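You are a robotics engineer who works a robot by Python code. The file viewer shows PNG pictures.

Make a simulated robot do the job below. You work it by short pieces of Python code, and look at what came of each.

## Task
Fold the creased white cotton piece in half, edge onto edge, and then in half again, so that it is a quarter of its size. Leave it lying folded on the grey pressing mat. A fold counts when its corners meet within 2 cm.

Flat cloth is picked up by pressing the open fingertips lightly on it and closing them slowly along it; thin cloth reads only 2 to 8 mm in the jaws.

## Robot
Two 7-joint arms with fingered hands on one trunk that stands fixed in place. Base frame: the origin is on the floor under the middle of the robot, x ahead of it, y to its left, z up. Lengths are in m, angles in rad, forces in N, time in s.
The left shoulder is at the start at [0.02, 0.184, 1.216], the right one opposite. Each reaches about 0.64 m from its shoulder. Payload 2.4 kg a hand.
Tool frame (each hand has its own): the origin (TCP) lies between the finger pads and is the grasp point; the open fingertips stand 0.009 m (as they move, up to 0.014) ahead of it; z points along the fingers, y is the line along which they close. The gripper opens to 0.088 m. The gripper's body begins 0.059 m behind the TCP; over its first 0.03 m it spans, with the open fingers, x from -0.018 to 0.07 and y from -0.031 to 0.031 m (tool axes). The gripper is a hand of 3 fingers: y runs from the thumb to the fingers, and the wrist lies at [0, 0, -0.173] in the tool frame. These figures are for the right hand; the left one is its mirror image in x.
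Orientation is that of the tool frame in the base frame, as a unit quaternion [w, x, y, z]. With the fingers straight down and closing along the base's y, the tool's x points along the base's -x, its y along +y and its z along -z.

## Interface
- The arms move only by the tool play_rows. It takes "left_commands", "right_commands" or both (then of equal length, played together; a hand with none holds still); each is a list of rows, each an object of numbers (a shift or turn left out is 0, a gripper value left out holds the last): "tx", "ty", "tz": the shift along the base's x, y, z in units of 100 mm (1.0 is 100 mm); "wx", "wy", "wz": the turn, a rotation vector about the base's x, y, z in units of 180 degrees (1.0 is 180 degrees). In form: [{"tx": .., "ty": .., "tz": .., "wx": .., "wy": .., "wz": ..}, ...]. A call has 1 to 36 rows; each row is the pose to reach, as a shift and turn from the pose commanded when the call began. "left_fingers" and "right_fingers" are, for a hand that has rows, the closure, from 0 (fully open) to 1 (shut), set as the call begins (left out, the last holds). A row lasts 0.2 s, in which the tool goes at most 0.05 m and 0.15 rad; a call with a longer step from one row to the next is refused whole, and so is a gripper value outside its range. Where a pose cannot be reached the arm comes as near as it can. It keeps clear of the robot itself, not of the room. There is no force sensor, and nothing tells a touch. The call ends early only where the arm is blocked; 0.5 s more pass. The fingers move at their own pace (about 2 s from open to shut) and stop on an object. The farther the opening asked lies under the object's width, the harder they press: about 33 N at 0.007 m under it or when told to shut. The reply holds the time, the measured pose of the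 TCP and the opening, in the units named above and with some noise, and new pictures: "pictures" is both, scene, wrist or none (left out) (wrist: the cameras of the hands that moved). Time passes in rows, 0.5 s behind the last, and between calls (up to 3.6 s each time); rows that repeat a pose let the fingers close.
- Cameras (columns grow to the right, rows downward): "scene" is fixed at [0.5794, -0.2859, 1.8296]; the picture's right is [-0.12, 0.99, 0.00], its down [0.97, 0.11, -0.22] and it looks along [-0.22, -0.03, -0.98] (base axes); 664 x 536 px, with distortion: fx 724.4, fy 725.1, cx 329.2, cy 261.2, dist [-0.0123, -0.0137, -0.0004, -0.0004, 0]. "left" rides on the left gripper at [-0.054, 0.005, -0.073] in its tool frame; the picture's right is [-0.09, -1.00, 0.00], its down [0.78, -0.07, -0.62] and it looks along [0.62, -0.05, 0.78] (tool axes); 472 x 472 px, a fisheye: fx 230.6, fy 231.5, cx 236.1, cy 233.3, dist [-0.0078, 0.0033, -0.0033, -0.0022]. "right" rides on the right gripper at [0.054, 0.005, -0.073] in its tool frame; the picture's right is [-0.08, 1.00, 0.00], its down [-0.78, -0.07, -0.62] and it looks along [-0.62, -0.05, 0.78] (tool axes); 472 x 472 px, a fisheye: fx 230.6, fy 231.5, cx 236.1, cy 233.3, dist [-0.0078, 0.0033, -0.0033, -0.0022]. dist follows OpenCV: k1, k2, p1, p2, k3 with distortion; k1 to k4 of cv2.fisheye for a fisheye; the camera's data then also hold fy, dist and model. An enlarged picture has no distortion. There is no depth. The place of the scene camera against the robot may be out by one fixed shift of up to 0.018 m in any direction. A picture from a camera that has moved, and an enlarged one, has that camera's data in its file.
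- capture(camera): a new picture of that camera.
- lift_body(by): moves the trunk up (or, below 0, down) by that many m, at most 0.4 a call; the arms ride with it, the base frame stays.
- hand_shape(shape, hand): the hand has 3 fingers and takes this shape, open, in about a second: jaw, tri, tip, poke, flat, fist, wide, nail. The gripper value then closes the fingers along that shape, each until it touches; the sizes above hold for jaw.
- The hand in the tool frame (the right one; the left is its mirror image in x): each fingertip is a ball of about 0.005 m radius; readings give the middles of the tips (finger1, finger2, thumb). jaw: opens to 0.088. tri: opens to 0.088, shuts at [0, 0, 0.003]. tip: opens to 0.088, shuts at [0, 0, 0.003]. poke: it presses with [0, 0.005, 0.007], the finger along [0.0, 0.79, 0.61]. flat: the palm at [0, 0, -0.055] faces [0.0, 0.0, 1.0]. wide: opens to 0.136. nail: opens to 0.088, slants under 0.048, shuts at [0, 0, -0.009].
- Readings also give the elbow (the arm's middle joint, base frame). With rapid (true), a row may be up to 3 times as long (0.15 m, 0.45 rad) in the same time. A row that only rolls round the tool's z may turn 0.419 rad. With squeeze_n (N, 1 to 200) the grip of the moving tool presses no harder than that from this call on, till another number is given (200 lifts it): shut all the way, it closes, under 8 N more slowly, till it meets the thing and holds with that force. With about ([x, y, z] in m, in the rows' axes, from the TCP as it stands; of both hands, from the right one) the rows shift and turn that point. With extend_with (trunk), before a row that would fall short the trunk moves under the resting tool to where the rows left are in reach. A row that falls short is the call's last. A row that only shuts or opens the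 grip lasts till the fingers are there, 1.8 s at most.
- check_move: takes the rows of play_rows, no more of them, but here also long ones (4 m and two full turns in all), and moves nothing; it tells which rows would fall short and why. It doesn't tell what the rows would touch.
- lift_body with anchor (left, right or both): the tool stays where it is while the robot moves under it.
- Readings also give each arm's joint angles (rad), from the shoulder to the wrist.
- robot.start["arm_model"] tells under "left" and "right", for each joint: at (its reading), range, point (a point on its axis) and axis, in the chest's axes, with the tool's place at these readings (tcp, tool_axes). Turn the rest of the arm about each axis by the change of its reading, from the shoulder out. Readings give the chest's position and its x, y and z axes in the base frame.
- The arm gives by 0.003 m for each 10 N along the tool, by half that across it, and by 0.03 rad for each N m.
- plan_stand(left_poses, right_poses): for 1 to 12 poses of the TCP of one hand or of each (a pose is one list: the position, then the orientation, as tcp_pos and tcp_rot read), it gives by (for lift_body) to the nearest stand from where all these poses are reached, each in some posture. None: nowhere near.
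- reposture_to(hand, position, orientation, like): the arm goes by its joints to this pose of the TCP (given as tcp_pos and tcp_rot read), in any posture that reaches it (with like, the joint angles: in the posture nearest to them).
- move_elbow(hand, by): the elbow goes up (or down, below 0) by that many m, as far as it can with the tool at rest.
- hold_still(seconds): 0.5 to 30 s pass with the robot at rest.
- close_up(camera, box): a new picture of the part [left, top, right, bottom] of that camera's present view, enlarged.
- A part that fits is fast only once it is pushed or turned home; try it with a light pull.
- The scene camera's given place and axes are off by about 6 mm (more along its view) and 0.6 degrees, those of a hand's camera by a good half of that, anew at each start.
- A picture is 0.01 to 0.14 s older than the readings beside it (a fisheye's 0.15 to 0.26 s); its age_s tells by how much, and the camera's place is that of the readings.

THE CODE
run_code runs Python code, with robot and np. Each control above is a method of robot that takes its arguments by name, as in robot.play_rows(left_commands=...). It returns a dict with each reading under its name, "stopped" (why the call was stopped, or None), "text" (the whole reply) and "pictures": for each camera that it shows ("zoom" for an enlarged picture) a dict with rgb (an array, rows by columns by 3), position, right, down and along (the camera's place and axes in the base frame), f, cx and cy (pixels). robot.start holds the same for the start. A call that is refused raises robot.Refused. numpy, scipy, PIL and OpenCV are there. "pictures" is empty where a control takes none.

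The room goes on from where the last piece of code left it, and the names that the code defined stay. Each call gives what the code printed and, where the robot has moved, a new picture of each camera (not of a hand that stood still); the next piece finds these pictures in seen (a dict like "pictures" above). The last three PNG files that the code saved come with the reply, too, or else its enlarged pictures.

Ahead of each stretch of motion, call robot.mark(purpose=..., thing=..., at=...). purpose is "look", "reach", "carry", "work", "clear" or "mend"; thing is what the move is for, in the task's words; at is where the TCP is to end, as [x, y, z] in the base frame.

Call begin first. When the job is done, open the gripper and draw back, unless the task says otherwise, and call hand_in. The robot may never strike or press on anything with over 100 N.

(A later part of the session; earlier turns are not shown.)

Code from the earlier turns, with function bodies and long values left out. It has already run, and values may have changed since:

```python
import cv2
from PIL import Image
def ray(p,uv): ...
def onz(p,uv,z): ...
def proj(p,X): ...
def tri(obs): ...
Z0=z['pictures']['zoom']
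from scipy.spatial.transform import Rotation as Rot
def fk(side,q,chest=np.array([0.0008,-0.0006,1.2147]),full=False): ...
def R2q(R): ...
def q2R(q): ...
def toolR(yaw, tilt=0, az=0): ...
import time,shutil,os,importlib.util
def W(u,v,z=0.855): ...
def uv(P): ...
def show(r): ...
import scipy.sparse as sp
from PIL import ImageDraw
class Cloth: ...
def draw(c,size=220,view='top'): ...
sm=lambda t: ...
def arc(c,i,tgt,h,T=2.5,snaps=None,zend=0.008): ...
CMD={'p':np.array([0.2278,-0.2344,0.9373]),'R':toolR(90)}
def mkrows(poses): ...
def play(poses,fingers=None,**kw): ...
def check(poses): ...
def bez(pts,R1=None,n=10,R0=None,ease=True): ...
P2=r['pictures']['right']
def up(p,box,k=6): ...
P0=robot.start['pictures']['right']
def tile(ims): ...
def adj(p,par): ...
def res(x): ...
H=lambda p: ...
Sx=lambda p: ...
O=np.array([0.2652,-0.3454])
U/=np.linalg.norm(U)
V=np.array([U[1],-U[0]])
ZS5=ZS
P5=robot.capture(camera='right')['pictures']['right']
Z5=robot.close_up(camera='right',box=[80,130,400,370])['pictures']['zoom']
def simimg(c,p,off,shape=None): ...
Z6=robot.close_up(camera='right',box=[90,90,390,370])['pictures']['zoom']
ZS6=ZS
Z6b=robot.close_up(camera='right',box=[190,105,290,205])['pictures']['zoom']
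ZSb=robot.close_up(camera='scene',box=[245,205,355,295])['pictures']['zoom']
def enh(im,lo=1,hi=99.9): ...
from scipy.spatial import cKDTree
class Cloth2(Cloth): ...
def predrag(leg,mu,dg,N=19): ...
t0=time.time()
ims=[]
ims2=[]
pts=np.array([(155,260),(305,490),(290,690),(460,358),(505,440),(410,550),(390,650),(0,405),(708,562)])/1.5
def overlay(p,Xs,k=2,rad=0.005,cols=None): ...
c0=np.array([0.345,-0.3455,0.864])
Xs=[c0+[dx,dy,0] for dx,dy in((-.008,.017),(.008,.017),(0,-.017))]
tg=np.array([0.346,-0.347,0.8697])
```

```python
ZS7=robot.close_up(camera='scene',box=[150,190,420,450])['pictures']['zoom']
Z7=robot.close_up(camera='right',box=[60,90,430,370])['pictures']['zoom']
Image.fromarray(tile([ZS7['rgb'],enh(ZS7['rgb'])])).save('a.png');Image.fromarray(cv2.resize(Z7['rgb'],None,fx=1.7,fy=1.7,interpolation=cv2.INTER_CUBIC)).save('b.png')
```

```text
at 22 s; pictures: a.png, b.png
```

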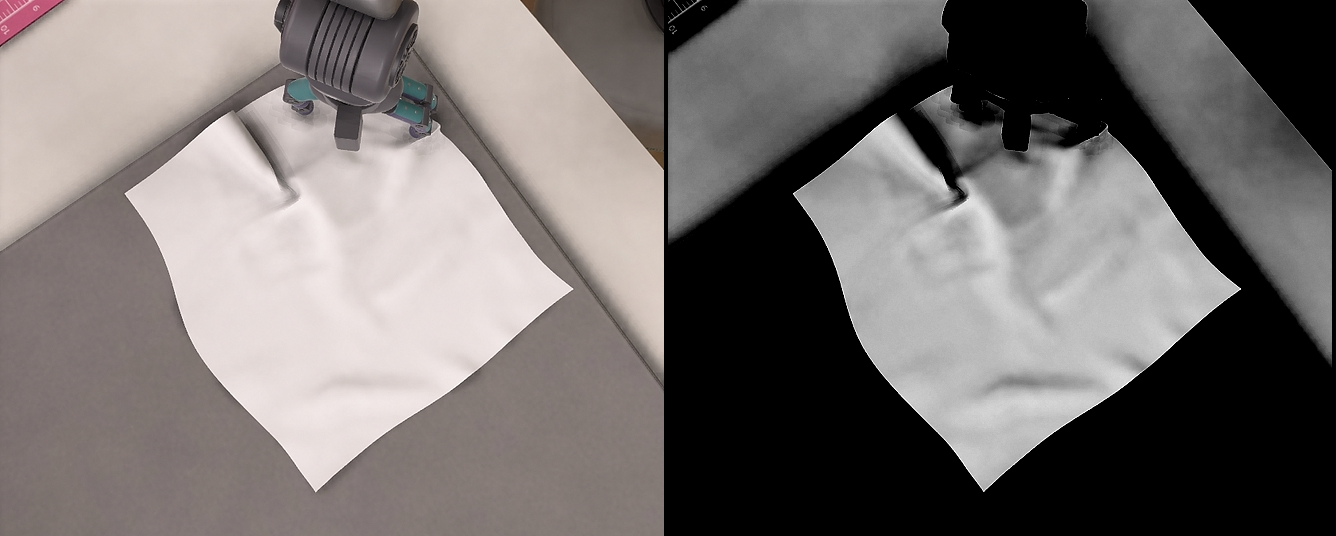

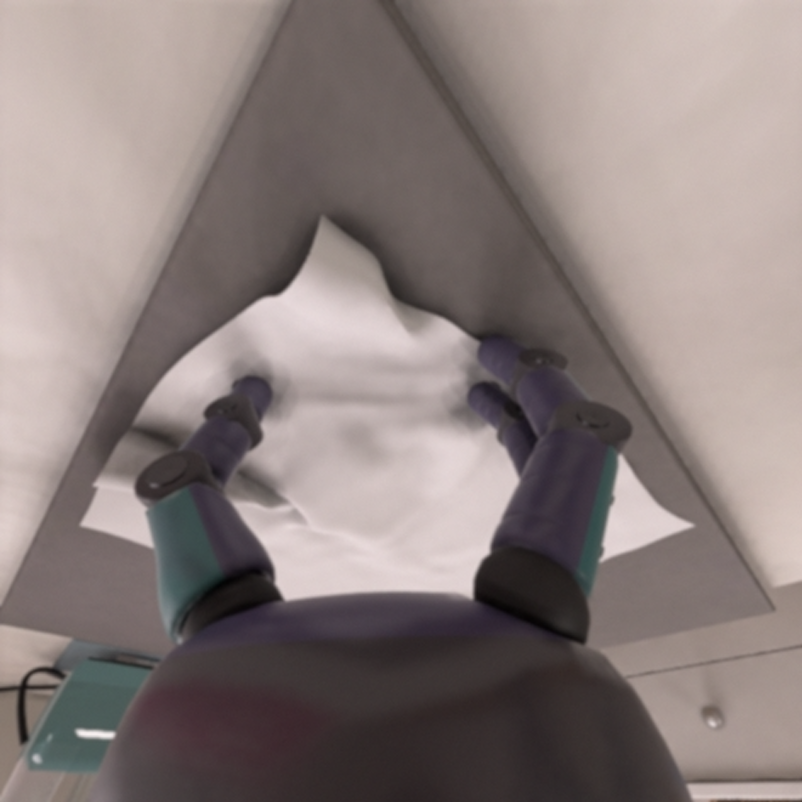

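```python
import multiprocessing as mp
os.environ['OMP_NUM_THREADS']='1'
def mk(leg,dg,N=19,mu=0.9,muc=0.6,seed=0,bump=0.004,damp=3.):
    c=Cloth2(N=N,leg=leg,diag=dg,mu=mu,muc=muc,damp=damp);rg=np.random.default_rng(seed)
    zz=sum(np.cos(c.g@(rg.normal(size=2)*45)+rg.uniform(0,6.3)) for _ in range(8))/2*bump
    c.x[:,2]=zz-zz.min();c.l0=np.linalg.norm(c.D@c.x,axis=1);c.run(0.4);return c
def hold(c,ids,loc,path,T):
    # path(t)->(p,R): hand frame; loc: held points in it
    def f(t):
        p,R=path(t);return p+loc@R.T
    c.run(T,ids,f)
Ry=lambda a:Rot.from_rotvec([0,np.radians(a),0]).as_matrix()
def fold1(a):
    leg,dg,h,rot,T,pin,seed=a
    c=mk(leg,dg,seed=seed);N=c.N;m=N//2;ix=lambda i,j:i*N+j;sn=[]
    if pin=='perp': ids=[ix(N-4,m),ix(N-1,m-1),ix(N-1,m+1)]
    else: ids=[ix(N-2,m-2),ix(N-1,m+2),ix(N-2,m+2)]
    p0=c.x[ids].copy();p1=p0.copy()
    if pin=='perp':
        p1[1:,0]=p0[0,0]+0.007;c.x[ix(N-3,0):ix(N-1,0),2]+=0.002
    else:
        p1[0,1]=c.x[ix(N-2,m),1]-0.004;p1[1:,1]=c.x[ix(N-2,m),1]+0.004;c.x[[ix(i,j) for i in range(N-5,N) for j in(m-1,m,m+1)],2]+=0.003
    c.run(0.5,ids,lambda t:p0+(p1-p0)*sm(t));s0=p1.mean(0);loc=p1-s0
    s1=np.array([c.x[ix(0,m),0]+(0.03 if pin=='perp' else 0.012),c.x[ix(0,m),1],0.015])
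    def path(t):
        an=np.pi*sm(t);p=s0+(s1-s0)*(1-np.cos(an))/2;p[2]+=h*np.sin(an);return p,Ry(-rot*sm(t))
    for x0,x1 in((0,.5),(.5,1)):
        hold(c,ids,loc,lambda t:path(x0+(x1-x0)*t),T*(x1-x0))
        if x1<1:sn.append(draw(c,180,view='side'))
    hold(c,ids,loc,lambda t:path(1),0.2);c.run(0.5);sn.append(draw2(c,180))
    e=[np.linalg.norm(c.x[ix(0,j),:2]-c.x[ix(N-1,j),:2]) for j in(0,N-1)]
    return np.hstack(sn),np.round(np.array(e)*1000)
def draw2(c,size=180):
    im=Image.new('RGB',(size,size),(120,115,115));d=ImageDraw.Draw(im);x=c.x;p=(x[:,:2]+0.04)/0.31*size;p[:,1]=size-p[:,1]
    n=np.cross(x[c.T[:,1]]-x[c.T[:,0]],x[c.T[:,2]]-x[c.T[:,0]]);n/=np.linalg.norm(n,axis=1,keepdims=True)
    for t in np.argsort(x[c.T,2].mean(1)):
        b=int(np.clip(130+110*abs(n[t]@[.3,.3,.9]),0,255));d.polygon([tuple(q) for q in p[c.T[t]]],fill=(b,b,b) if n[t,2]>0 else (b,int(b*.8),int(b*.5)))
    N=c.N
    for i,col in zip((0,N*(N-1),N*N-1,N-1),('red','green','blue','magenta')): d.ellipse([p[i,0]-3,p[i,1]-3,p[i,0]+3,p[i,1]+3],fill=col)
    return np.array(im)
def batch(fn,args,ncol,name):
    t0=time.time()
    with mp.get_context('fork').Pool(2) as P: R=P.map(fn,args,chunksize=1)
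    for a,r_ in zip(args,R):print(a,*r_[1:])
    Image.fromarray(np.vstack([tile([r_[0] for r_ in R[i:i+ncol]]) for i in range(0,len(R),ncol)])).save(name);print(time.time()-t0);return R
R_=batch(fold1,[(leg,2,h,45,2.0,pin,0) for leg in(0.008,0.011,0.014) for pin in('perp','along') for h in(0.085,0.04)],4,'a.png')
```

```text
Traceback (most recent call last):
  File "code28", line 47, in <module>
    R_=batch(fold1,[(leg,2,h,45,2.0,pin,0) for leg in(0.008,0.011,0.014) for pin in('perp','along') for h in(0.085,0.04)],4,'a.png')
  File "code28", line 44, in batch
    with mp.get_context('fork').Pool(2) as P: R=P.map(fn,args,chunksize=1)
                                                ~~~~~^^^^^^^^^^^^^^^^^^^^^
_pickle.PicklingError: Can't pickle <function fold1 at 0x7fbcd1da0b80>: attribute lookup fold1 on __main__ failed
at 22 s; pictures: none, as the robot has not moved
```

```python
def batch(fn,args,ncol,name):
    t0=time.time();R=[fn(a) for a in args]
    for a,r_ in zip(args,R):print(a,*r_[1:])
    Image.fromarray(np.vstack([tile([r_[0] for r_ in R[i:i+ncol]]) for i in range(0,len(R),ncol)])).save(name);print(time.time()-t0);return R
R_=batch(fold1,[(leg,2,h,45,2.0,pin,0) for leg in(0.008,0.011,0.014) for pin in('perp','along') for h in(0.085,0.04)],4,'a.png')
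```

```text
(0.008, 2, 0.085, 45, 2.0, 'perp', 0) [109. 149.]
(0.008, 2, 0.04, 45, 2.0, 'perp', 0) [141. 151.]
(0.008, 2, 0.085, 45, 2.0, 'along', 0) [ 82. 110.]
(0.008, 2, 0.04, 45, 2.0, 'along', 0) [41. 72.]
(0.011, 2, 0.085, 45, 2.0, 'perp', 0) [159. 150.]
(0.011, 2, 0.04, 45, 2.0, 'perp', 0) [57. 51.]
(0.011, 2, 0.085, 45, 2.0, 'along', 0) [ 56. 145.]
(0.011, 2, 0.04, 45, 2.0, 'along', 0) [27. 28.]
(0.014, 2, 0.085, 45, 2.0, 'perp', 0) [ 63. 162.]
(0.014, 2, 0.04, 45, 2.0, 'perp', 0) [52. 51.]
(0.014, 2, 0.085, 45, 2.0, 'along', 0) [108.  60.]
(0.014, 2, 0.04, 45, 2.0, 'along', 0) [30. 30.]
75.30561566352844
at 22 s; pictures: a.png
```

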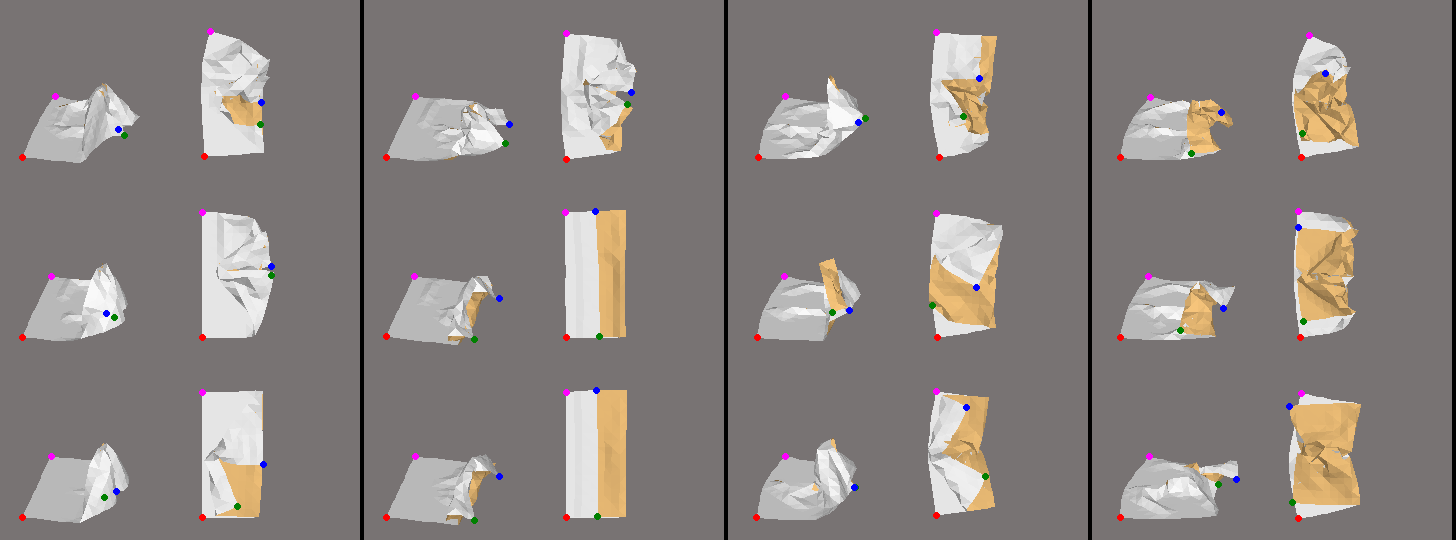

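```python
Rx=lambda a:Rot.from_rotvec([np.radians(a),0,0]).as_matrix()
def fold1e(a):
    leg,dg,h,T,muc,seed=a[:6];roll=a[6] if len(a)>6 else 0
    c=mk(leg,dg,seed=seed,muc=muc);N=c.N;m=N//2;ix=lambda i,j:i*N+j;sn=[]
    ids=[ix(N-2,m),ix(N-1,m)]
    if roll!=0: ids+=[ix(N-2,m+1)]
    s0=c.x[ids[0]].copy();loc=c.x[ids]-s0;sA=s0+[-0.008,0,0.008]
    hold(c,ids,loc,lambda t:(s0+(sA-s0)*sm(t),Ry(-85*sm(t))),0.5)
    s1=np.array([c.x[ix(0,m),0]+0.014,c.x[ix(0,m),1],0.015])
    def path(t):
        w=0.3*t+0.7*sm(t);p=sA+(s1-sA)*w;p[2]+=h*(4*w*(1-w))**0.7;return p,Rx(roll*w)@Ry(-85)
    for x0,x1 in((0,.5),(.5,1)):
        hold(c,ids,loc,lambda t:path(x0+(x1-x0)*t),T*(x1-x0))
        if x1<1:sn.append(draw(c,180,view='side'))
    hold(c,ids,loc,lambda t:path(1),0.2);c.run(0.4);sn.append(draw2(c,180))
    e=[c.x[ix(N-1,j),:2]-c.x[ix(0,j),:2] for j in(0,m,N-1)]
    return np.hstack(sn),np.round(np.array(e)*1000).astype(int).tolist()
R_=batch(fold1e,[(leg,dg,h,2.0,0.6,0) for dg in(2,0) for leg in(0.008,0.011,0.014) for h in(0.01,0.025,0.04,0.06)],4,'a.png')
```

```text
(0.008, 2, 0.01, 2.0, 0.6, 0) [[53, 55], [17, 6], [92, -86]]
(0.008, 2, 0.025, 2.0, 0.6, 0) [[91, 59], [19, -1], [98, -59]]
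(0.008, 2, 0.04, 2.0, 0.6, 0) [[8, 5], [2, 6], [49, -13]]
(0.008, 2, 0.06, 2.0, 0.6, 0) [[95, 75], [27, 2], [75, -45]]
(0.011, 2, 0.01, 2.0, 0.6, 0) [[100, 75], [9, 1], [-2, 0]]
(0.011, 2, 0.025, 2.0, 0.6, 0) [[71, 78], [0, 2], [-2, 0]]
(0.011, 2, 0.04, 2.0, 0.6, 0) [[62, 52], [0, 1], [74, -74]]
(0.011, 2, 0.06, 2.0, 0.6, 0) [[71, 78], [0, 2], [73, -74]]
(0.014, 2, 0.01, 2.0, 0.6, 0) [[88, 22], [44, 9], [43, 2]]
(0.014, 2, 0.025, 2.0, 0.6, 0) [[-1, 2], [0, 2], [-1, 1]]
(0.014, 2, 0.04, 2.0, 0.6, 0) [[-1, 2], [0, 3], [-1, 1]]
(0.014, 2, 0.06, 2.0, 0.6, 0) [[71, 78], [0, 3], [73, -74]]
(0.008, 0, 0.01, 2.0, 0.6, 0) [[65, 49], [2, -1], [-3, -1]]
(0.008, 0, 0.025, 2.0, 0.6, 0) [[70, 77], [2, 1], [-2, 1]]
(0.008, 0, 0.04, 2.0, 0.6, 0) [[114, 75], [14, 6], [-4, -2]]
(0.008, 0, 0.06, 2.0, 0.6, 0) [[109, 125], [3, -4], [-5, -4]]
(0.011, 0, 0.01, 2.0, 0.6, 0) [[-1, 2], [0, 2], [-2, 1]]
(0.011, 0, 0.025, 2.0, 0.6, 0) [[110, 106], [2, -3], [-5, -3]]
(0.011, 0, 0.04, 2.0, 0.6, 0) [[95, 78], [-1, 1], [-2, 0]]
(0.011, 0, 0.06, 2.0, 0.6, 0) [[109, 89], [3, 4], [-3, 0]]
(0.014, 0, 0.01, 2.0, 0.6, 0) [[-1, 2], [0, 2], [-1, 1]]
(0.014, 0, 0.025, 2.0, 0.6, 0) [[0, 3], [0, 2], [-1, 1]]
(0.014, 0, 0.04, 2.0, 0.6, 0) [[1, 3], [0, 2], [-2, 1]]
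(0.014, 0, 0.06, 2.0, 0.6, 0) [[92, 88], [0, 2], [-2, 0]]
138.102703332901
at 22 s; pictures: a.png
```

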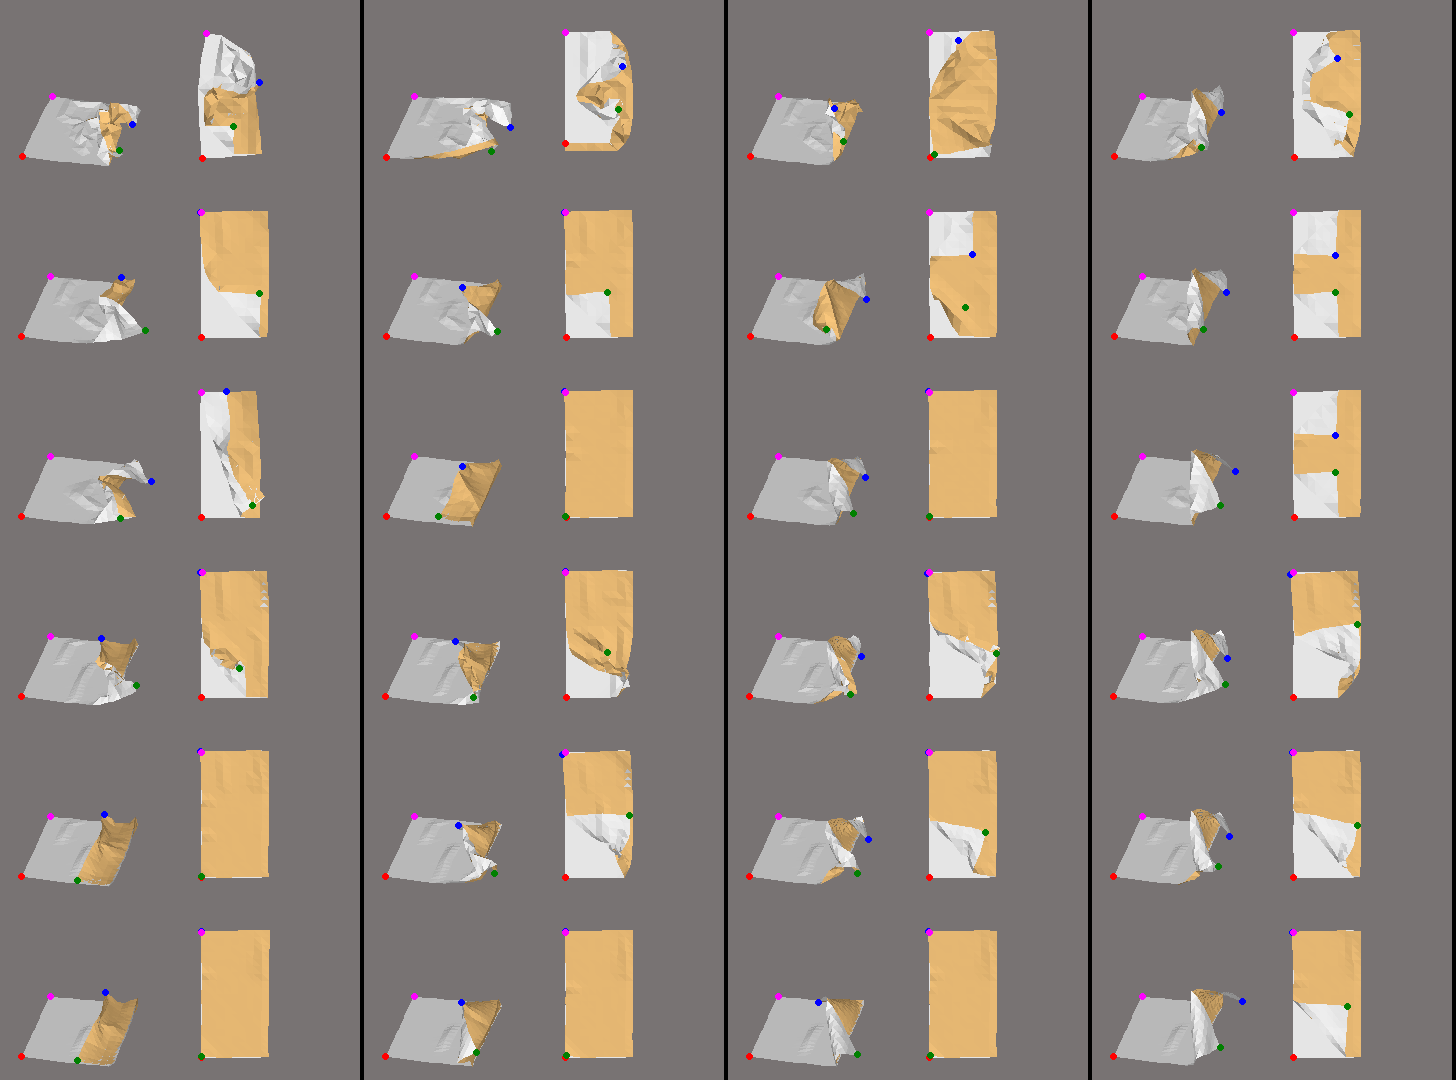

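```python
from scipy import ndimage as ndi
def cmask(p,seed,thr=None):
    g=cv2.GaussianBlur(p['rgb'].astype(np.float32).mean(2),(0,0),0.8);v=g[int(seed[1]),int(seed[0])]
    m=g>(thr or v*0.74);m=ndi.binary_opening(m,iterations=1);lab,_=ndi.label(m);return ndi.binary_fill_holes(lab==lab[int(seed[1]),int(seed[0])])
def contour(m):
    return max(cv2.findContours(m.astype(np.uint8),cv2.RETR_EXTERNAL,cv2.CHAIN_APPROX_NONE)[0],key=len)[:,0].astype(float)
def edge3d(ps,ms,ph,mh,sel,step=12):
    cs=contour(ms);cs=cs[sel(cs)][::step];sd=ndi.distance_transform_edt(mh)-ndi.distance_transform_edt(~mh);out=[]
    for u in cs:
        zs=np.arange(0.85,0.935,0.0005);X=np.array([onz(ps,u,z_)[0] for z_ in zs]);q=proj(ph,X)
        v=ndi.map_coordinates(sd,[q[:,1],q[:,0]],order=1,mode='nearest');k=np.where(np.diff(np.sign(v))!=0)[0]
        out.append((u,[X[j] for j in k]))
    return out
ms=cmask(ZS5,(400,300));mh=cmask(Z5,(250,295),150);mh|=cmask(Z5,(110,200),150)|cmask(Z5,(365,220),150)
for u,Xs in edge3d(Sx(ZS5),ms,H(Z5),mh,lambda c:((c[:,0]<300)&(c[:,1]<190))|((c[:,0]>385)&(c[:,1]<260))): print(u,[np.r_[uv(X),X[2]].round(3).tolist() for X in Xs])
print()
ms7=cmask(ZS7,(350,300),130);Z7b=robot.close_up(camera='right',box=[50,170,200,320])['pictures']['zoom']
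Image.fromarray(tile([ms.astype(np.uint8)[...,None].repeat(3,2)*255,mh.astype(np.uint8)[...,None].repeat(3,2)*255])).save('a.png')
ZS7b=robot.close_up(camera='scene',box=[180,215,290,305])['pictures']['zoom']
Image.fromarray(tile([ZS7b['rgb'],Z7b['rgb']])).save('b.png')
```

```text
[299.  78.] [[0.065, 0.117, 0.886], [0.075, 0.119, 0.933]]
[287.  83.] [[0.061, 0.125, 0.877], [0.073, 0.127, 0.93]]
[275.  90.] [[0.059, 0.134, 0.87], [0.071, 0.136, 0.926]]
[263.  96.] [[0.056, 0.143, 0.866], [0.069, 0.144, 0.923]]
[251. 103.] [[0.055, 0.153, 0.863], [0.069, 0.153, 0.923]]
[239. 111.] [[0.054, 0.163, 0.857], [0.068, 0.163, 0.921]]
[227. 121.] [[0.053, 0.173, 0.85], [0.067, 0.173, 0.914]]
[215. 130.] [[0.066, 0.182, 0.907]]
[203. 139.] [[0.065, 0.192, 0.899]]
[191. 148.] [[0.064, 0.202, 0.892]]
[179. 158.] [[0.063, 0.213, 0.884]]
[167. 166.] [[0.061, 0.223, 0.877]]
[155. 174.] [[0.06, 0.233, 0.87]]
[143. 181.] [[0.054, 0.244, 0.85], [0.054, 0.244, 0.851], [0.057, 0.243, 0.863]]
[540. 257.] [[0.255, 0.052, 0.853], [0.256, 0.053, 0.862]]
[529. 249.] [[0.247, 0.055, 0.854], [0.247, 0.057, 0.869]]
[517. 242.] [[0.238, 0.059, 0.852], [0.239, 0.061, 0.875]]
[505. 233.] [[0.228, 0.061, 0.85], [0.23, 0.065, 0.882]]
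[493. 222.] [[0.22, 0.068, 0.89]]
[482. 210.] [[0.206, 0.065, 0.851], [0.21, 0.07, 0.898]]
[470. 198.] [[0.195, 0.067, 0.852], [0.199, 0.072, 0.906]]
[460. 186.] [[0.184, 0.068, 0.854], [0.19, 0.074, 0.912]]
[450. 174.] [[0.174, 0.069, 0.861], [0.181, 0.075, 0.92]]
[440. 162.] [[0.164, 0.071, 0.867], [0.171, 0.077, 0.927]]
[430. 150.] [[0.154, 0.072, 0.872], [0.157, 0.074, 0.89], [0.157, 0.074, 0.891], [0.157, 0.074, 0.892], [0.157, 0.074, 0.893], [0.16, 0.076, 0.916]]
[418. 138.] [[0.144, 0.074, 0.878], [0.146, 0.076, 0.89]]
[406. 126.] [[0.134, 0.077, 0.886], [0.135, 0.078, 0.896]]
[394. 115.] [[0.124, 0.08, 0.896], [0.125, 0.08, 0.898]]
at 22 s; pictures: a.png, b.png
```

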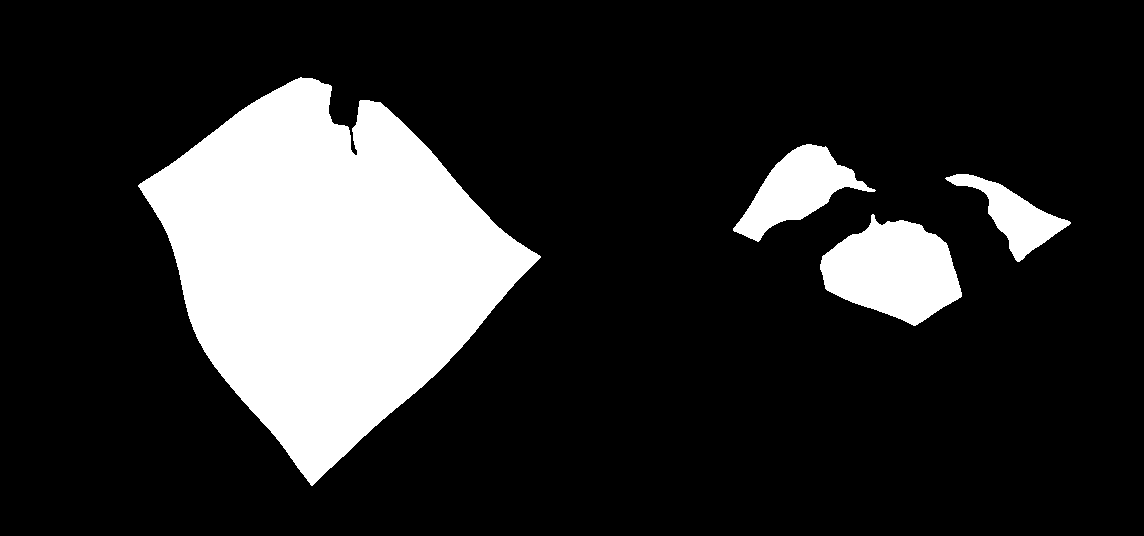

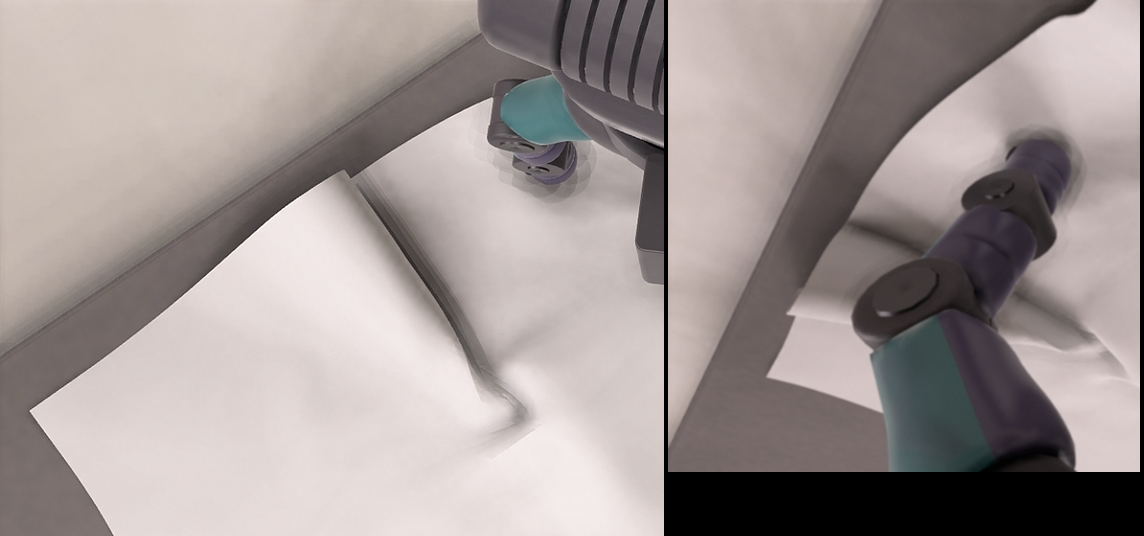

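```python
for us in((345,171),(330,176),(310,187),(290,199)):
    X,e=tri([(Sx(ZS7b),us),(H(Z7b),(120,314))]);print(us,X.round(4),uv(X).round(4),np.round(e,4))
X,e=tri([(Sx(ZS7b),(30,411)),(H(Z7b),(98,377))]);print('D',X.round(4),uv(X).round(4),np.round(e,4))
X,e=tri([(Sx(ZS7b),(356,178)),(H(Z7b),(180,218))]);print('valley',X.round(4),uv(X).round(4),np.round(e,4))
X,e=tri([(Sx(ZS7),(573,289)),(H(Z7),(694/1.7,526/1.7))]);print('B',X.round(4),uv(X).round(4),np.round(e,4))
def topview(p,z=0.861,u0=-0.04,u1=0.30,v0=-0.04,v1=0.28,res=0.0005,grid=True):
    us=np.arange(u0,u1,res);vs=np.arange(v0,v1,res);UU,VV=np.meshgrid(us,vs)
    X=np.c_[O+UU.reshape(-1,1)*U+VV.reshape(-1,1)*V,np.full(UU.size,z)]
    Xc=X-p['position'];c=np.stack([Xc@p['right'],Xc@p['down'],Xc@p['along']],1)
    if p.get('model'): q=proj(p,X)
    else: q=np.c_[c[:,0]/c[:,2]*p['f']+p['cx'],c[:,1]/c[:,2]*p['f']+p['cy']]
    q=q.reshape(*UU.shape,2).astype(np.float32);im=cv2.remap(p['rgb'],q[...,0],q[...,1],cv2.INTER_CUBIC)[::-1].copy()
    im=im[:,::-1].copy() if False else im
    if grid:
        for g in np.arange(-0.1,0.45,0.05):
            x=int(round((g-u0)/res));y=int(round(len(vs)-1-(g-v0)/res))
            if 0<=x<len(us): im[::4,x]=(0,160,255);cv2.putText(im,'u%.2f'%g,(x+2,12),0,0.4,(255,255,0))
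            if 0<=y<len(vs): im[y,::4]=(0,160,255);cv2.putText(im,'v%.2f'%g,(2,y-2),0,0.4,(255,255,0))
    return im
P7=robot.capture(camera='right')['pictures']['right']
Image.fromarray(tile([topview(Sx(ZS7)),topview(H(P7))])).save('a.png')
```

```text
(345, 171) [ 0.3602 -0.4289  0.8856] [0.0143 0.1257] [0.0006 0.0006]
(330, 176) [ 0.3618 -0.4319  0.884 ] [0.0134 0.129 ] [0.0001 0.0001]
(310, 187) [ 0.3646 -0.4362  0.8815] [0.0127 0.134 ] [0.0003 0.0003]
(290, 199) [ 0.3676 -0.4405  0.8788] [0.0119 0.1392] [0.0006 0.0006]
D [ 0.4195 -0.4961  0.8598] [0.013  0.2153] [0. 0.]
valley [ 0.3563 -0.4296  0.8621] [0.0109 0.1236] [0.0004 0.0004]
B [ 0.4467 -0.1925  0.8598] [0.2372 0.0087] [0.0018 0.0018]
at 22 s; pictures: a.png
```

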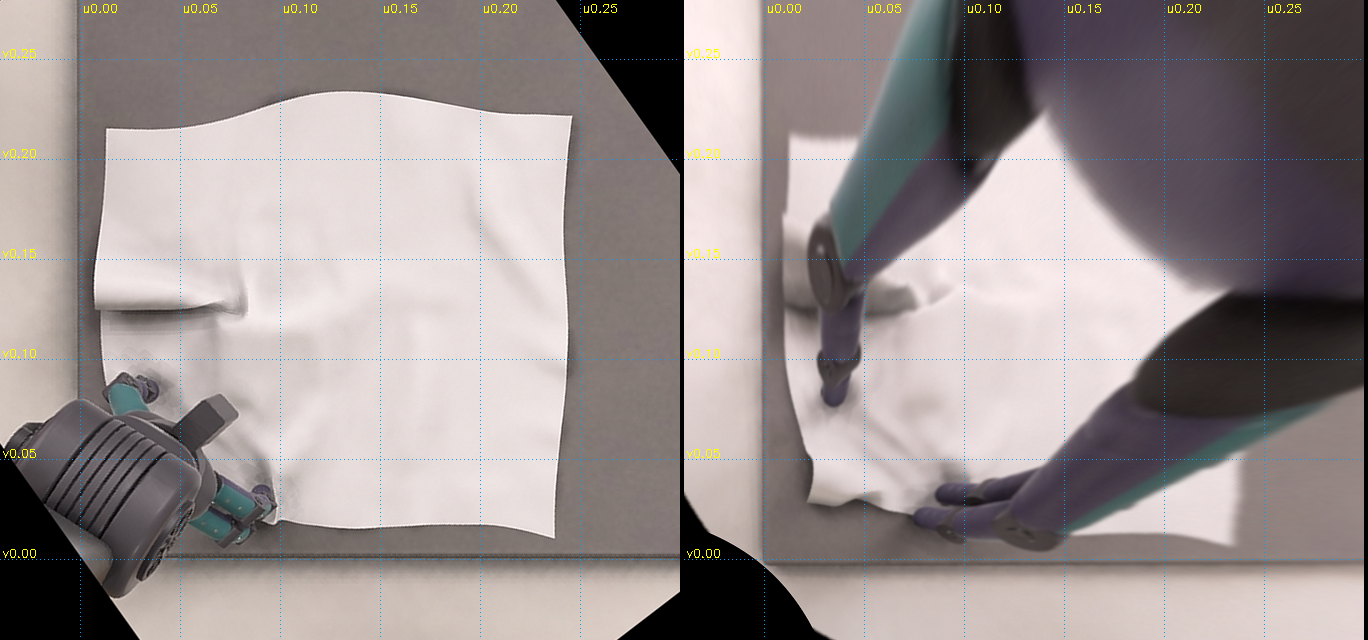

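```python
def mk(leg,dg,N=19,mu=0.9,muc=0.6,seed=0,bump=0.004,damp=3.,k=25,shear=1.):
    c=Cloth2(N=N,leg=leg,diag=dg,mu=mu,muc=muc,damp=damp,k=k);rg=np.random.default_rng(seed)
    isd=c.l0>1.2*c.h;c.k=np.where(isd,k*shear,k);c.kc=max(k*0.25,2.)
    zz=sum(np.cos(c.g@(rg.normal(size=2)*45)+rg.uniform(0,6.3)) for _ in range(8))/2*bump
    c.x[:,2]=zz-zz.min();c.l0=np.linalg.norm(c.D@c.x,axis=1);c.run(0.4);return c
def replay(a):
    leg,dg,k,shear,mu=a;c=mk(leg,dg,k=k,shear=shear,mu=mu,bump=0.003);N=c.N;cs=[N*(N-1),N*N-1,N-1]
    c.x[:,2]+=2e-3*np.exp(-((c.g[:,0]-c.g[:,1])/0.02)**2-(c.g[:,0]/0.06)**2);x0=c.x[cs].copy()
    ids=[c.near((0.05,0.012)),c.near((0.006,0.046))];p0=c.x[ids].copy();m=p0.mean(0);m[2]=0;p1=m+(p0-m)*0.28
    c.run(0.8,ids,lambda t:p0+(p1-p0)*sm(t));s1=c.x[cs]-x0;dl=np.array([-0.033,-0.030,0.06]);d2=np.array([-0.079,-0.071,0.002])
    c.run(1.0,ids,lambda t:p1+dl*np.array([sm(t)**1.5,sm(t)**1.5,sm(t)]));s2=c.x[cs]-x0;im1=simimg(c,Sx(ZS5),(0.1,0.093))
    c.run(1.0,ids,lambda t:p1+dl+(d2-dl)*sm(t));c.run(0.4);s3=c.x[cs]-x0;im2=simimg(c,Sx(ZS6),(0.1,0.093))
    f=lambda s:(s[:,:2]*1000).round().astype(int).ravel().tolist()
    return cv2.resize(np.vstack([im1[40:520,100:580],im2[40:520,100:580]]),None,fx=.45,fy=.45),f(s1),f(s2),f(s3)
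print('real: pinch [-18,-12,0,-6,-8,-12] lift [-69,-41,-38,-40,-48,-61] laid [-92,-79,-75,-79,-84,-76]')
R_=batch(replay,[(leg,dg,k,sh,mu) for leg in(0.009,0.014) for dg,k,sh,mu in((0,25,1,.6),(1,25,1,.6),(0,3,1,.6),(1,3,1,.6),(2,25,.02,.6),(2,3,1,.6),(2,1,1,.6))],7,'a.png')
```

```text
real: pinch [-18,-12,0,-6,-8,-12] lift [-69,-41,-38,-40,-48,-61] laid [-92,-79,-75,-79,-84,-76]
(0.009, 0, 25, 1, 0.6) [-18, -8, -1, -7, -3, -11] [-77, -47, -46, -48, -46, -63] [-98, -76, -80, -76, -80, -83]
(0.009, 1, 25, 1, 0.6) [-16, -8, -8, -7, -10, -9] [-70, -51, -53, -49, -56, -60] [-91, -77, -83, -77, -84, -71]
(0.009, 0, 3, 1, 0.6) [-6, -2, 0, 0, -1, -2] [-69, -36, -39, -37, -40, -56] [-92, -58, -66, -70, -66, -77]
(0.009, 1, 3, 1, 0.6) [-4, -2, 0, 0, -1, -1] [-52, -36, -30, -31, -37, -38] [-71, -63, -60, -62, -62, -54]
(0.009, 2, 25, 0.02, 0.6) [-17, 0, 0, -1, 0, -12] [-70, -23, -29, -29, -26, -58] [-88, -54, -58, -57, -57, -72]
(0.009, 2, 3, 1, 0.6) [-7, -3, 0, 0, -3, -3] [-61, -37, -36, -37, -38, -59] [-85, -63, -66, -65, -64, -80]
(0.009, 2, 1, 1, 0.6) [0, 0, 0, 0, 0, 0] [-43, -25, -22, -24, -28, -40] [-67, -50, -49, -49, -54, -62]
(0.014, 0, 25, 1, 0.6) [-18, -7, -3, -5, -5, -12] [-71, -49, -44, -50, -41, -64] [-98, -79, -75, -79, -76, -83]
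(0.014, 1, 25, 1, 0.6) [-17, -8, -15, -6, -16, -11] [-72, -42, -46, -42, -45, -62] [-90, -73, -84, -73, -84, -67]
(0.014, 0, 3, 1, 0.6) [-6, -2, 0, 0, -1, -3] [-64, -40, -39, -39, -42, -52] [-86, -71, -70, -71, -73, -66]
(0.014, 1, 3, 1, 0.6) [-4, -2, 0, 0, -1, -2] [-48, -37, -31, -34, -37, -35] [-70, -62, -60, -61, -64, -56]
(0.014, 2, 25, 0.02, 0.6) [-17, 0, 0, -1, 0, -12] [-67, -26, -29, -31, -26, -57] [-81, -57, -59, -59, -58, -72]
(0.014, 2, 3, 1, 0.6) [-7, -3, 0, 0, -2, -2] [-61, -41, -36, -39, -42, -51] [-83, -69, -68, -68, -73, -73]
(0.014, 2, 1, 1, 0.6) [0, 0, 0, 0, 0, 0] [-41, -28, -24, -26, -30, -32] [-61, -55, -53, -55, -57, -47]
72.64774823188782
at 22 s; pictures: a.png
```

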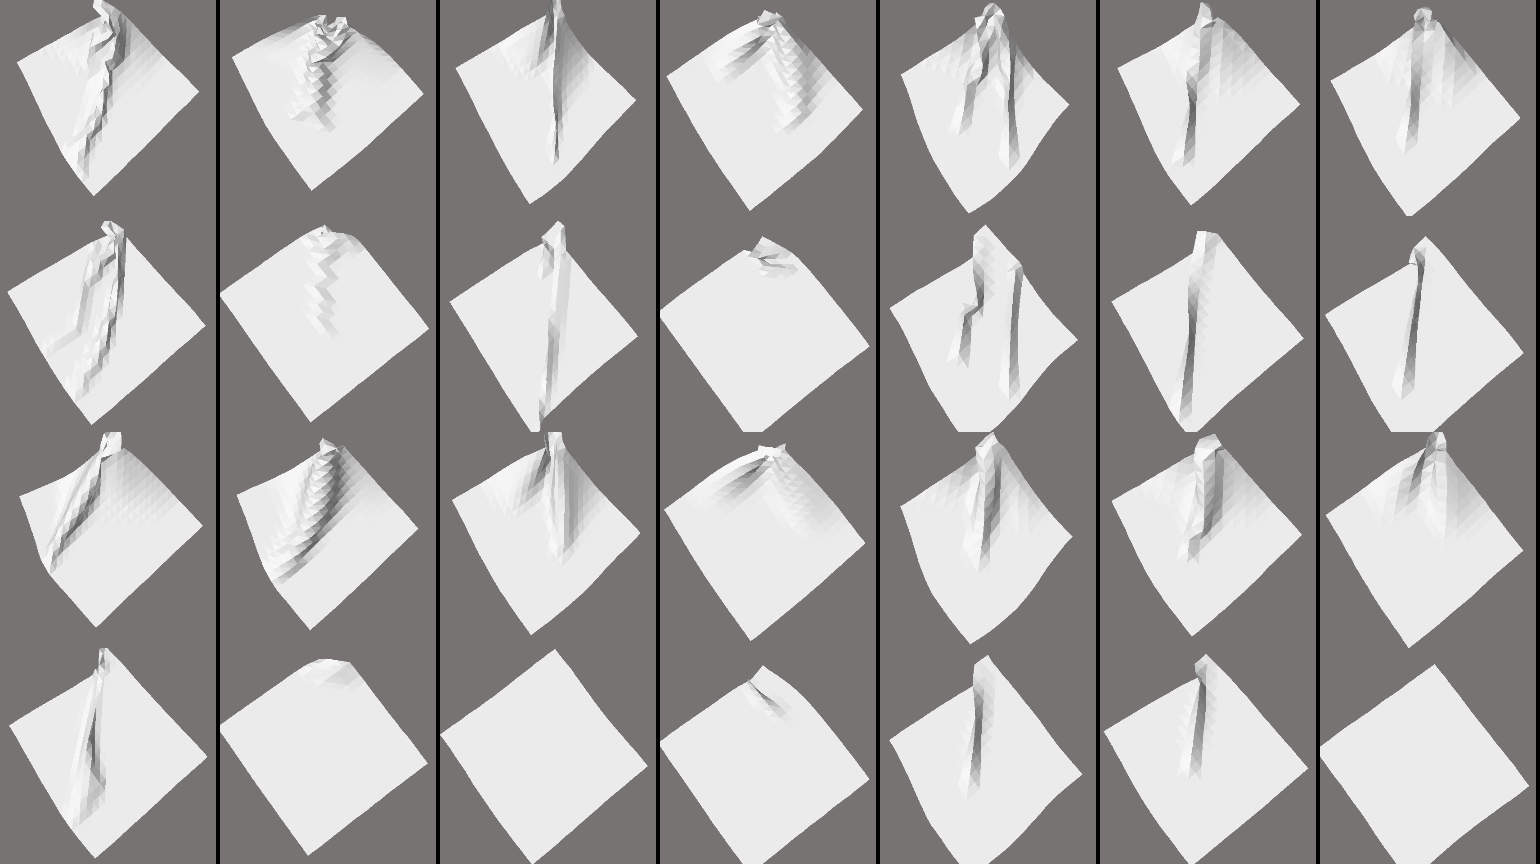

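```python
a=cv2.resize(enh(ZS5['rgb'],0.3,99.9)[60:500,120:560],None,fx=2,fy=2,interpolation=cv2.INTER_CUBIC)
g=Z5['rgb'].astype(float).mean(2)[200:330,170:310];g=np.clip((g-150)/(g.max()-150)*255,0,255).astype(np.uint8)
Image.fromarray(tile([a,cv2.resize(np.repeat(g[...,None],3,2),None,fx=4,fy=4,interpolation=cv2.INTER_CUBIC)])).save('a.png')
g=Z6b['rgb'].astype(float).mean(2);g=np.clip((g-cv2.GaussianBlur(g,(0,0),12))*8+128,0,255).astype(np.uint8)
Image.fromarray(cv2.resize(g,None,fx=2,fy=2)).save('b.png')
```

```text
at 22 s; pictures: a.png, b.png
```

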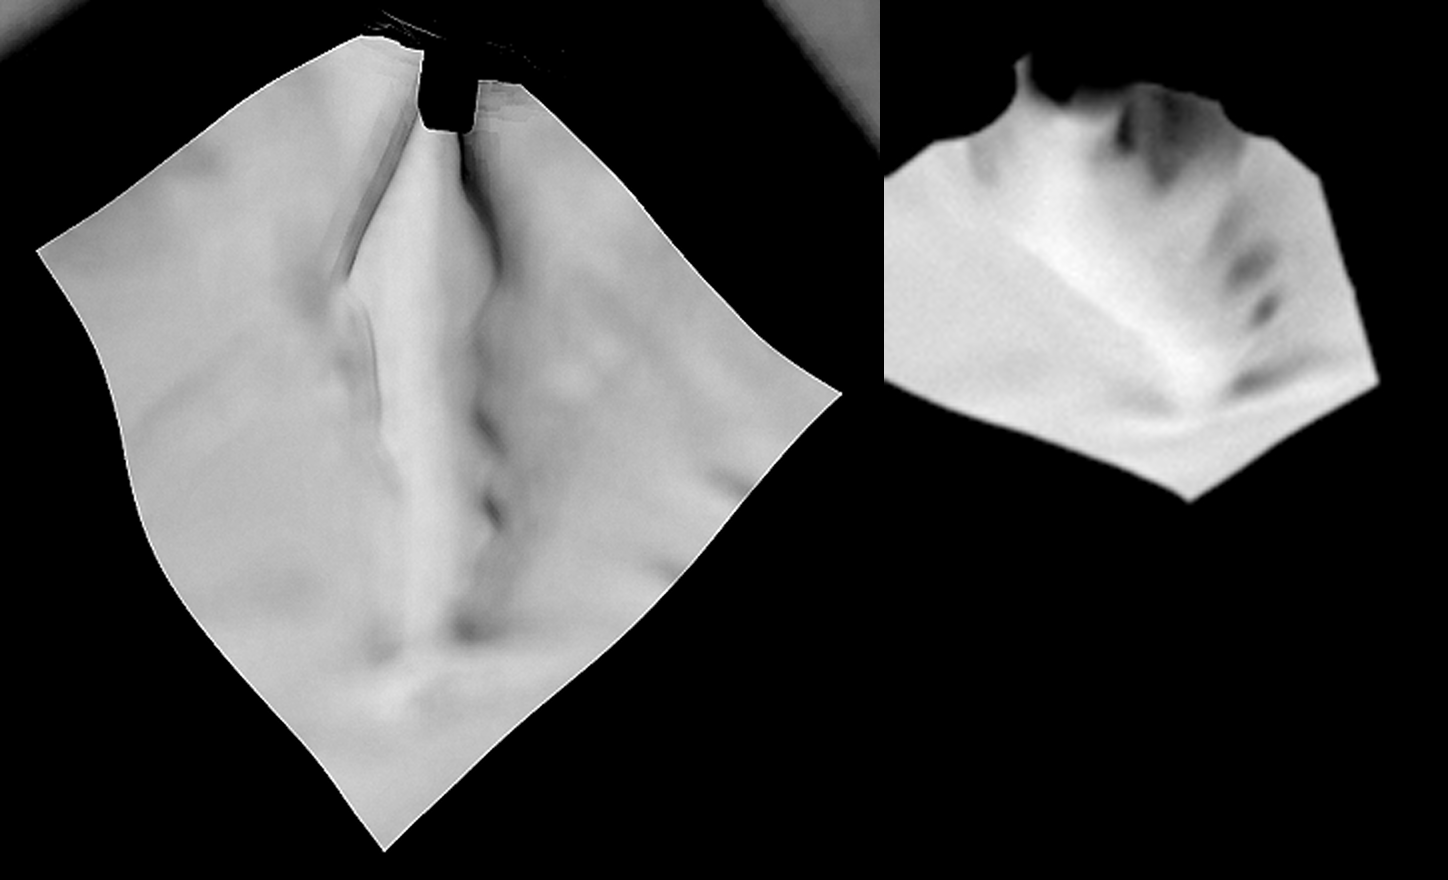

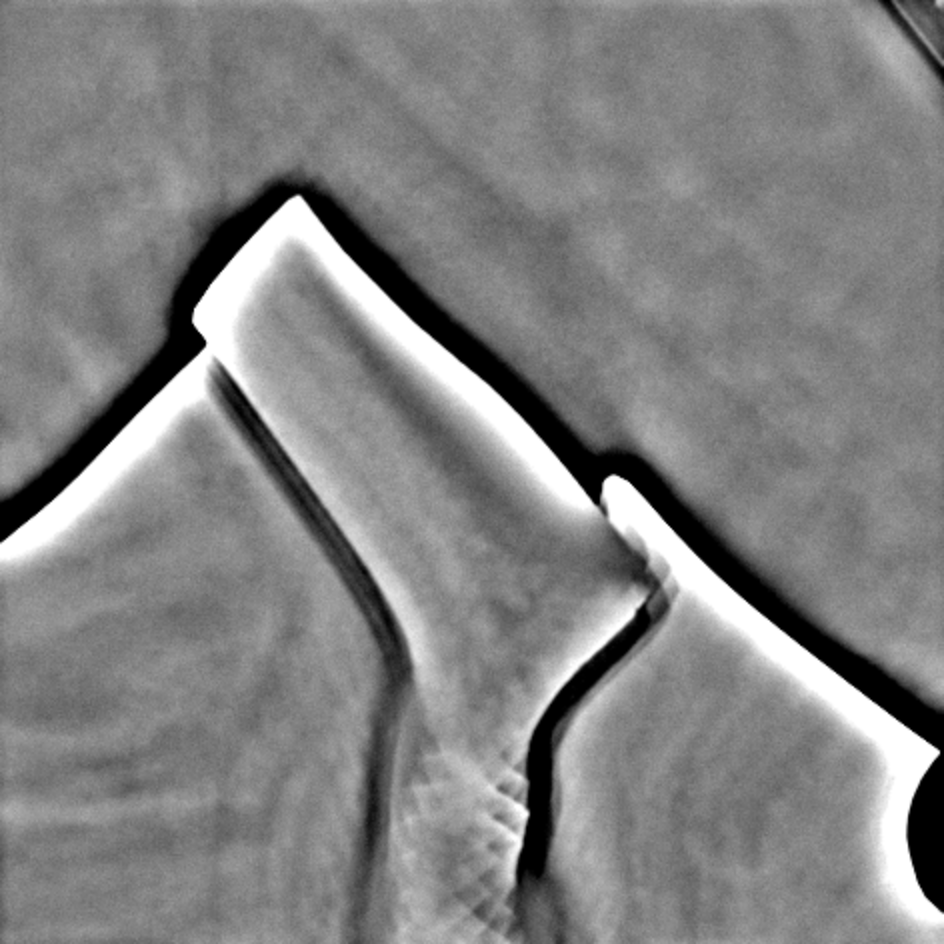

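```python
CAMT=dict(position=np.array([0.054,0.005,-0.073]),right=np.array([-0.0843,0.9964,0]),down=np.array([-0.7815,-0.066,-0.6203]),along=np.array([-0.6181,-0.0523,0.7844]))
def toolcam(p):
    q=dict(p);q.update(CAMT);return H(q)
def onx(p,u,x):
    p=toolcam(p);d=ray(p,u)[0];return (p['position']+d*(x-p['position'][0])/d[0]).round(4)
for nm,p,us in(('88',P0,[(126,221),(114,233),(118,268),(150,350)]),('44',P2,[(172,217),(152,230),(113,269),(152,350)]),('7',P5,[(215,228),(190,226),(133,261),(155,350)])):
    print(nm,onx(p,us[0],0),onx(p,us[1],0.007),onx(p,us[2],0.008),onx(p,us[3],0.004))
def ruck(leg,dg,N,seed,mu=0.6,muc=0.6,off=1):
    c=mk(leg,dg,N=N,seed=seed,mu=mu,muc=muc,bump=0.003);m=N//2+off;ix=lambda i,j:i*N+j
    w=np.exp(-((c.g[:,1]-c.g[m,1])/0.02)**2)*np.clip((c.g[:,0]-0.15)/0.07,0,1);c.x[:,2]+=0.004*w
    d=int(round(0.04/c.h));ids=[ix(N-1,m-d),ix(N-1,m+d),ix(N-1,m)];p0=c.x[ids].copy();p1=p0+[[0,0.012,0],[0,-0.012,0],[0,0,0.022]]
    c.run(0.5,ids,lambda t:p0+(p1-p0)*sm(t));c.run(0.2);return c,m
import copy
from scipy.interpolate import PchipInterpolator as Pch
def carry(c,m,hs,ths,T,fin=True,dv=0):
    N=c.N;ix=lambda i,j:i*N+j;ids=[ix(N-2,m),ix(N-1,m)];p0=c.x[ids].copy();loc=np.array([[0,0,0],[c.l0.min()*0+c.h,0,0]])
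    sA=p0[0].copy();sA[0]-=0.004;sA[2]=0.012;p1=sA+loc@Ry(-55).T
    c.run(0.3,ids,lambda t:p0+(p1-p0)*sm(t))
    s1=np.array([c.x[ix(0,m),0]+0.016,c.x[ix(0,m),1],0]);ws=[0,.1,.25,.5,.75,1];fh=Pch(ws,[0.012]+list(hs)+[0.016]);ft=Pch(ws,[55]+list(ths)+[85])
    tt=np.linspace(0,1,201);ww=0.15*tt+0.85*sm(tt);PP=sA+(s1-sA)*ww[:,None];PP[:,2]=fh(ww);PP[:,1]+=dv*np.sin(np.pi*ww**0.7);an=np.radians(ft(ww));QQ=PP+c.h*np.c_[np.cos(an),0*an,np.sin(an)]
    PQ=np.stack([PP,QQ],1)
    def f(t):
        k=min(int(t*200),199);a=t*200-k;return PQ[k]*(1-a)+PQ[k+1]*a
    c.run(T,ids,f);c.run(0.35)
    return [float(np.linalg.norm(c.x[ix(N-1,j),:2]-c.x[ix(0,j),:2])) for j in(0,N-1)]
t0=time.time()
ENS=[ruck(leg,dg,N,sd) for sd,(leg,dg,N) in enumerate([(0.009,0,15),(0.009,1,15),(0.009,2,15),(0.011,2,19),(0.011,1,19),(0.008,0,13)])]
print(time.time()-t0)
paths={'low85':([.015,.015,.018,.018],[85,85,85,85],2),'mid85':([.025,.035,.04,.03],[85,85,85,85],2),'low125':([.015,.015,.018,.018],[120,125,120,100],2),'mid125':([.025,.035,.04,.03],[120,125,120,100],2),
'midfast':([.025,.035,.04,.03],[85,85,85,85],1.0),'early':([.04,.04,.025,.02],[85,85,85,85],2)}
rows=[]
for k,(hs,ths,T) in paths.items():
    es=[];ims=[]
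    for c,m in ENS:
        c=copy.deepcopy(c);es.append((np.array(carry(c,m,hs,ths,T))*1000).round().astype(int).tolist());ims.append(draw2(c,150))
    print(k,es);rows.append(tile(ims))
rows.append(tile([draw2(c,150) for c,m in ENS]))
Image.fromarray(np.vstack(rows)).save('a.png');print(time.time()-t0)
```

```text
88 [ 0.     -0.0528  0.0081] [ 0.007  -0.0478 -0.0102] [ 0.008  -0.0367 -0.03  ] [ 0.004  -0.0208 -0.054 ]
44 [ 0.     -0.0289  0.0077] [ 0.007  -0.0308 -0.0103] [ 0.008  -0.0385 -0.0304] [ 0.004  -0.0203 -0.0539]
7 [ 0.     -0.0088 -0.0026] [ 0.007  -0.0162 -0.0097] [ 0.008  -0.0321 -0.0271] [ 0.004  -0.0195 -0.0539]
7.591121673583984
low85 [[179, 32], [85, 154], [135, 116], [188, 186], [81, 95], [75, 9]]
mid85 [[100, 44], [43, 90], [54, 82], [1, 1], [2, 88], [118, 4]]
low125 [[170, 21], [69, 165], [157, 71], [161, 102], [24, 143], [89, 7]]
mid125 [[111, 8], [27, 94], [88, 46], [4, 33], [2, 88], [107, 2]]
midfast [[143, 31], [33, 134], [1, 43], [1, 1], [1, 101], [110, 3]]
early [[91, 23], [0, 90], [29, 31], [6, 18], [2, 1], [106, 4]]
145.93683624267578
at 22 s; pictures: a.png
```

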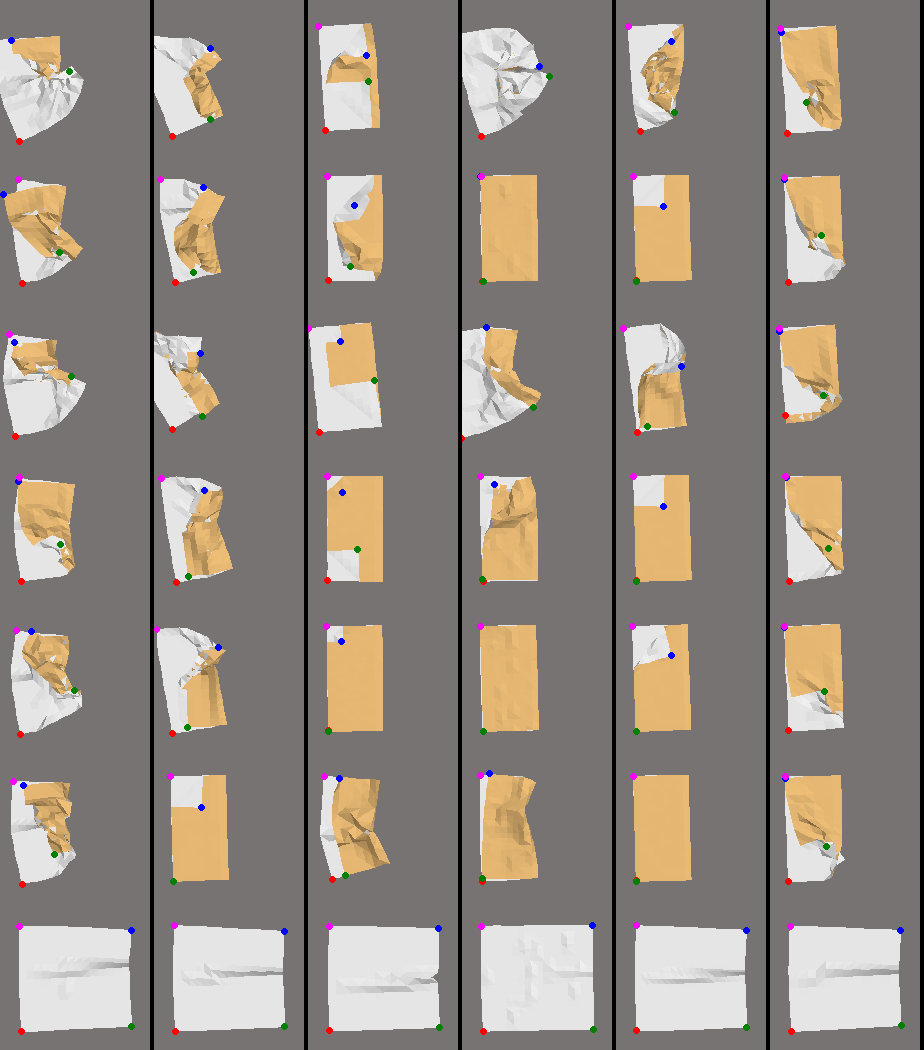

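```python
t_a=topview(Sx(Z0),u0=0.05,u1=0.36,v0=0.05,v1=0.35,res=0.0007);t_b=topview(Sx(ZS5),u0=0.01,u1=0.32,v0=0.01,v1=0.31,res=0.0007);t_c=topview(Sx(ZS6),u0=-0.03,u1=0.28,v0=-0.03,v1=0.27,res=0.0007);t_d=topview(Sx(ZS7),u0=-0.03,u1=0.28,v0=-0.03,v1=0.27,res=0.0007)
Image.fromarray(np.vstack([tile([t_a[:428,:442],t_b[:428,:442]]),tile([t_c[:428,:442],t_d[:428,:442]])])).save('a.png')
```

```text
at 22 s; pictures: a.png
```

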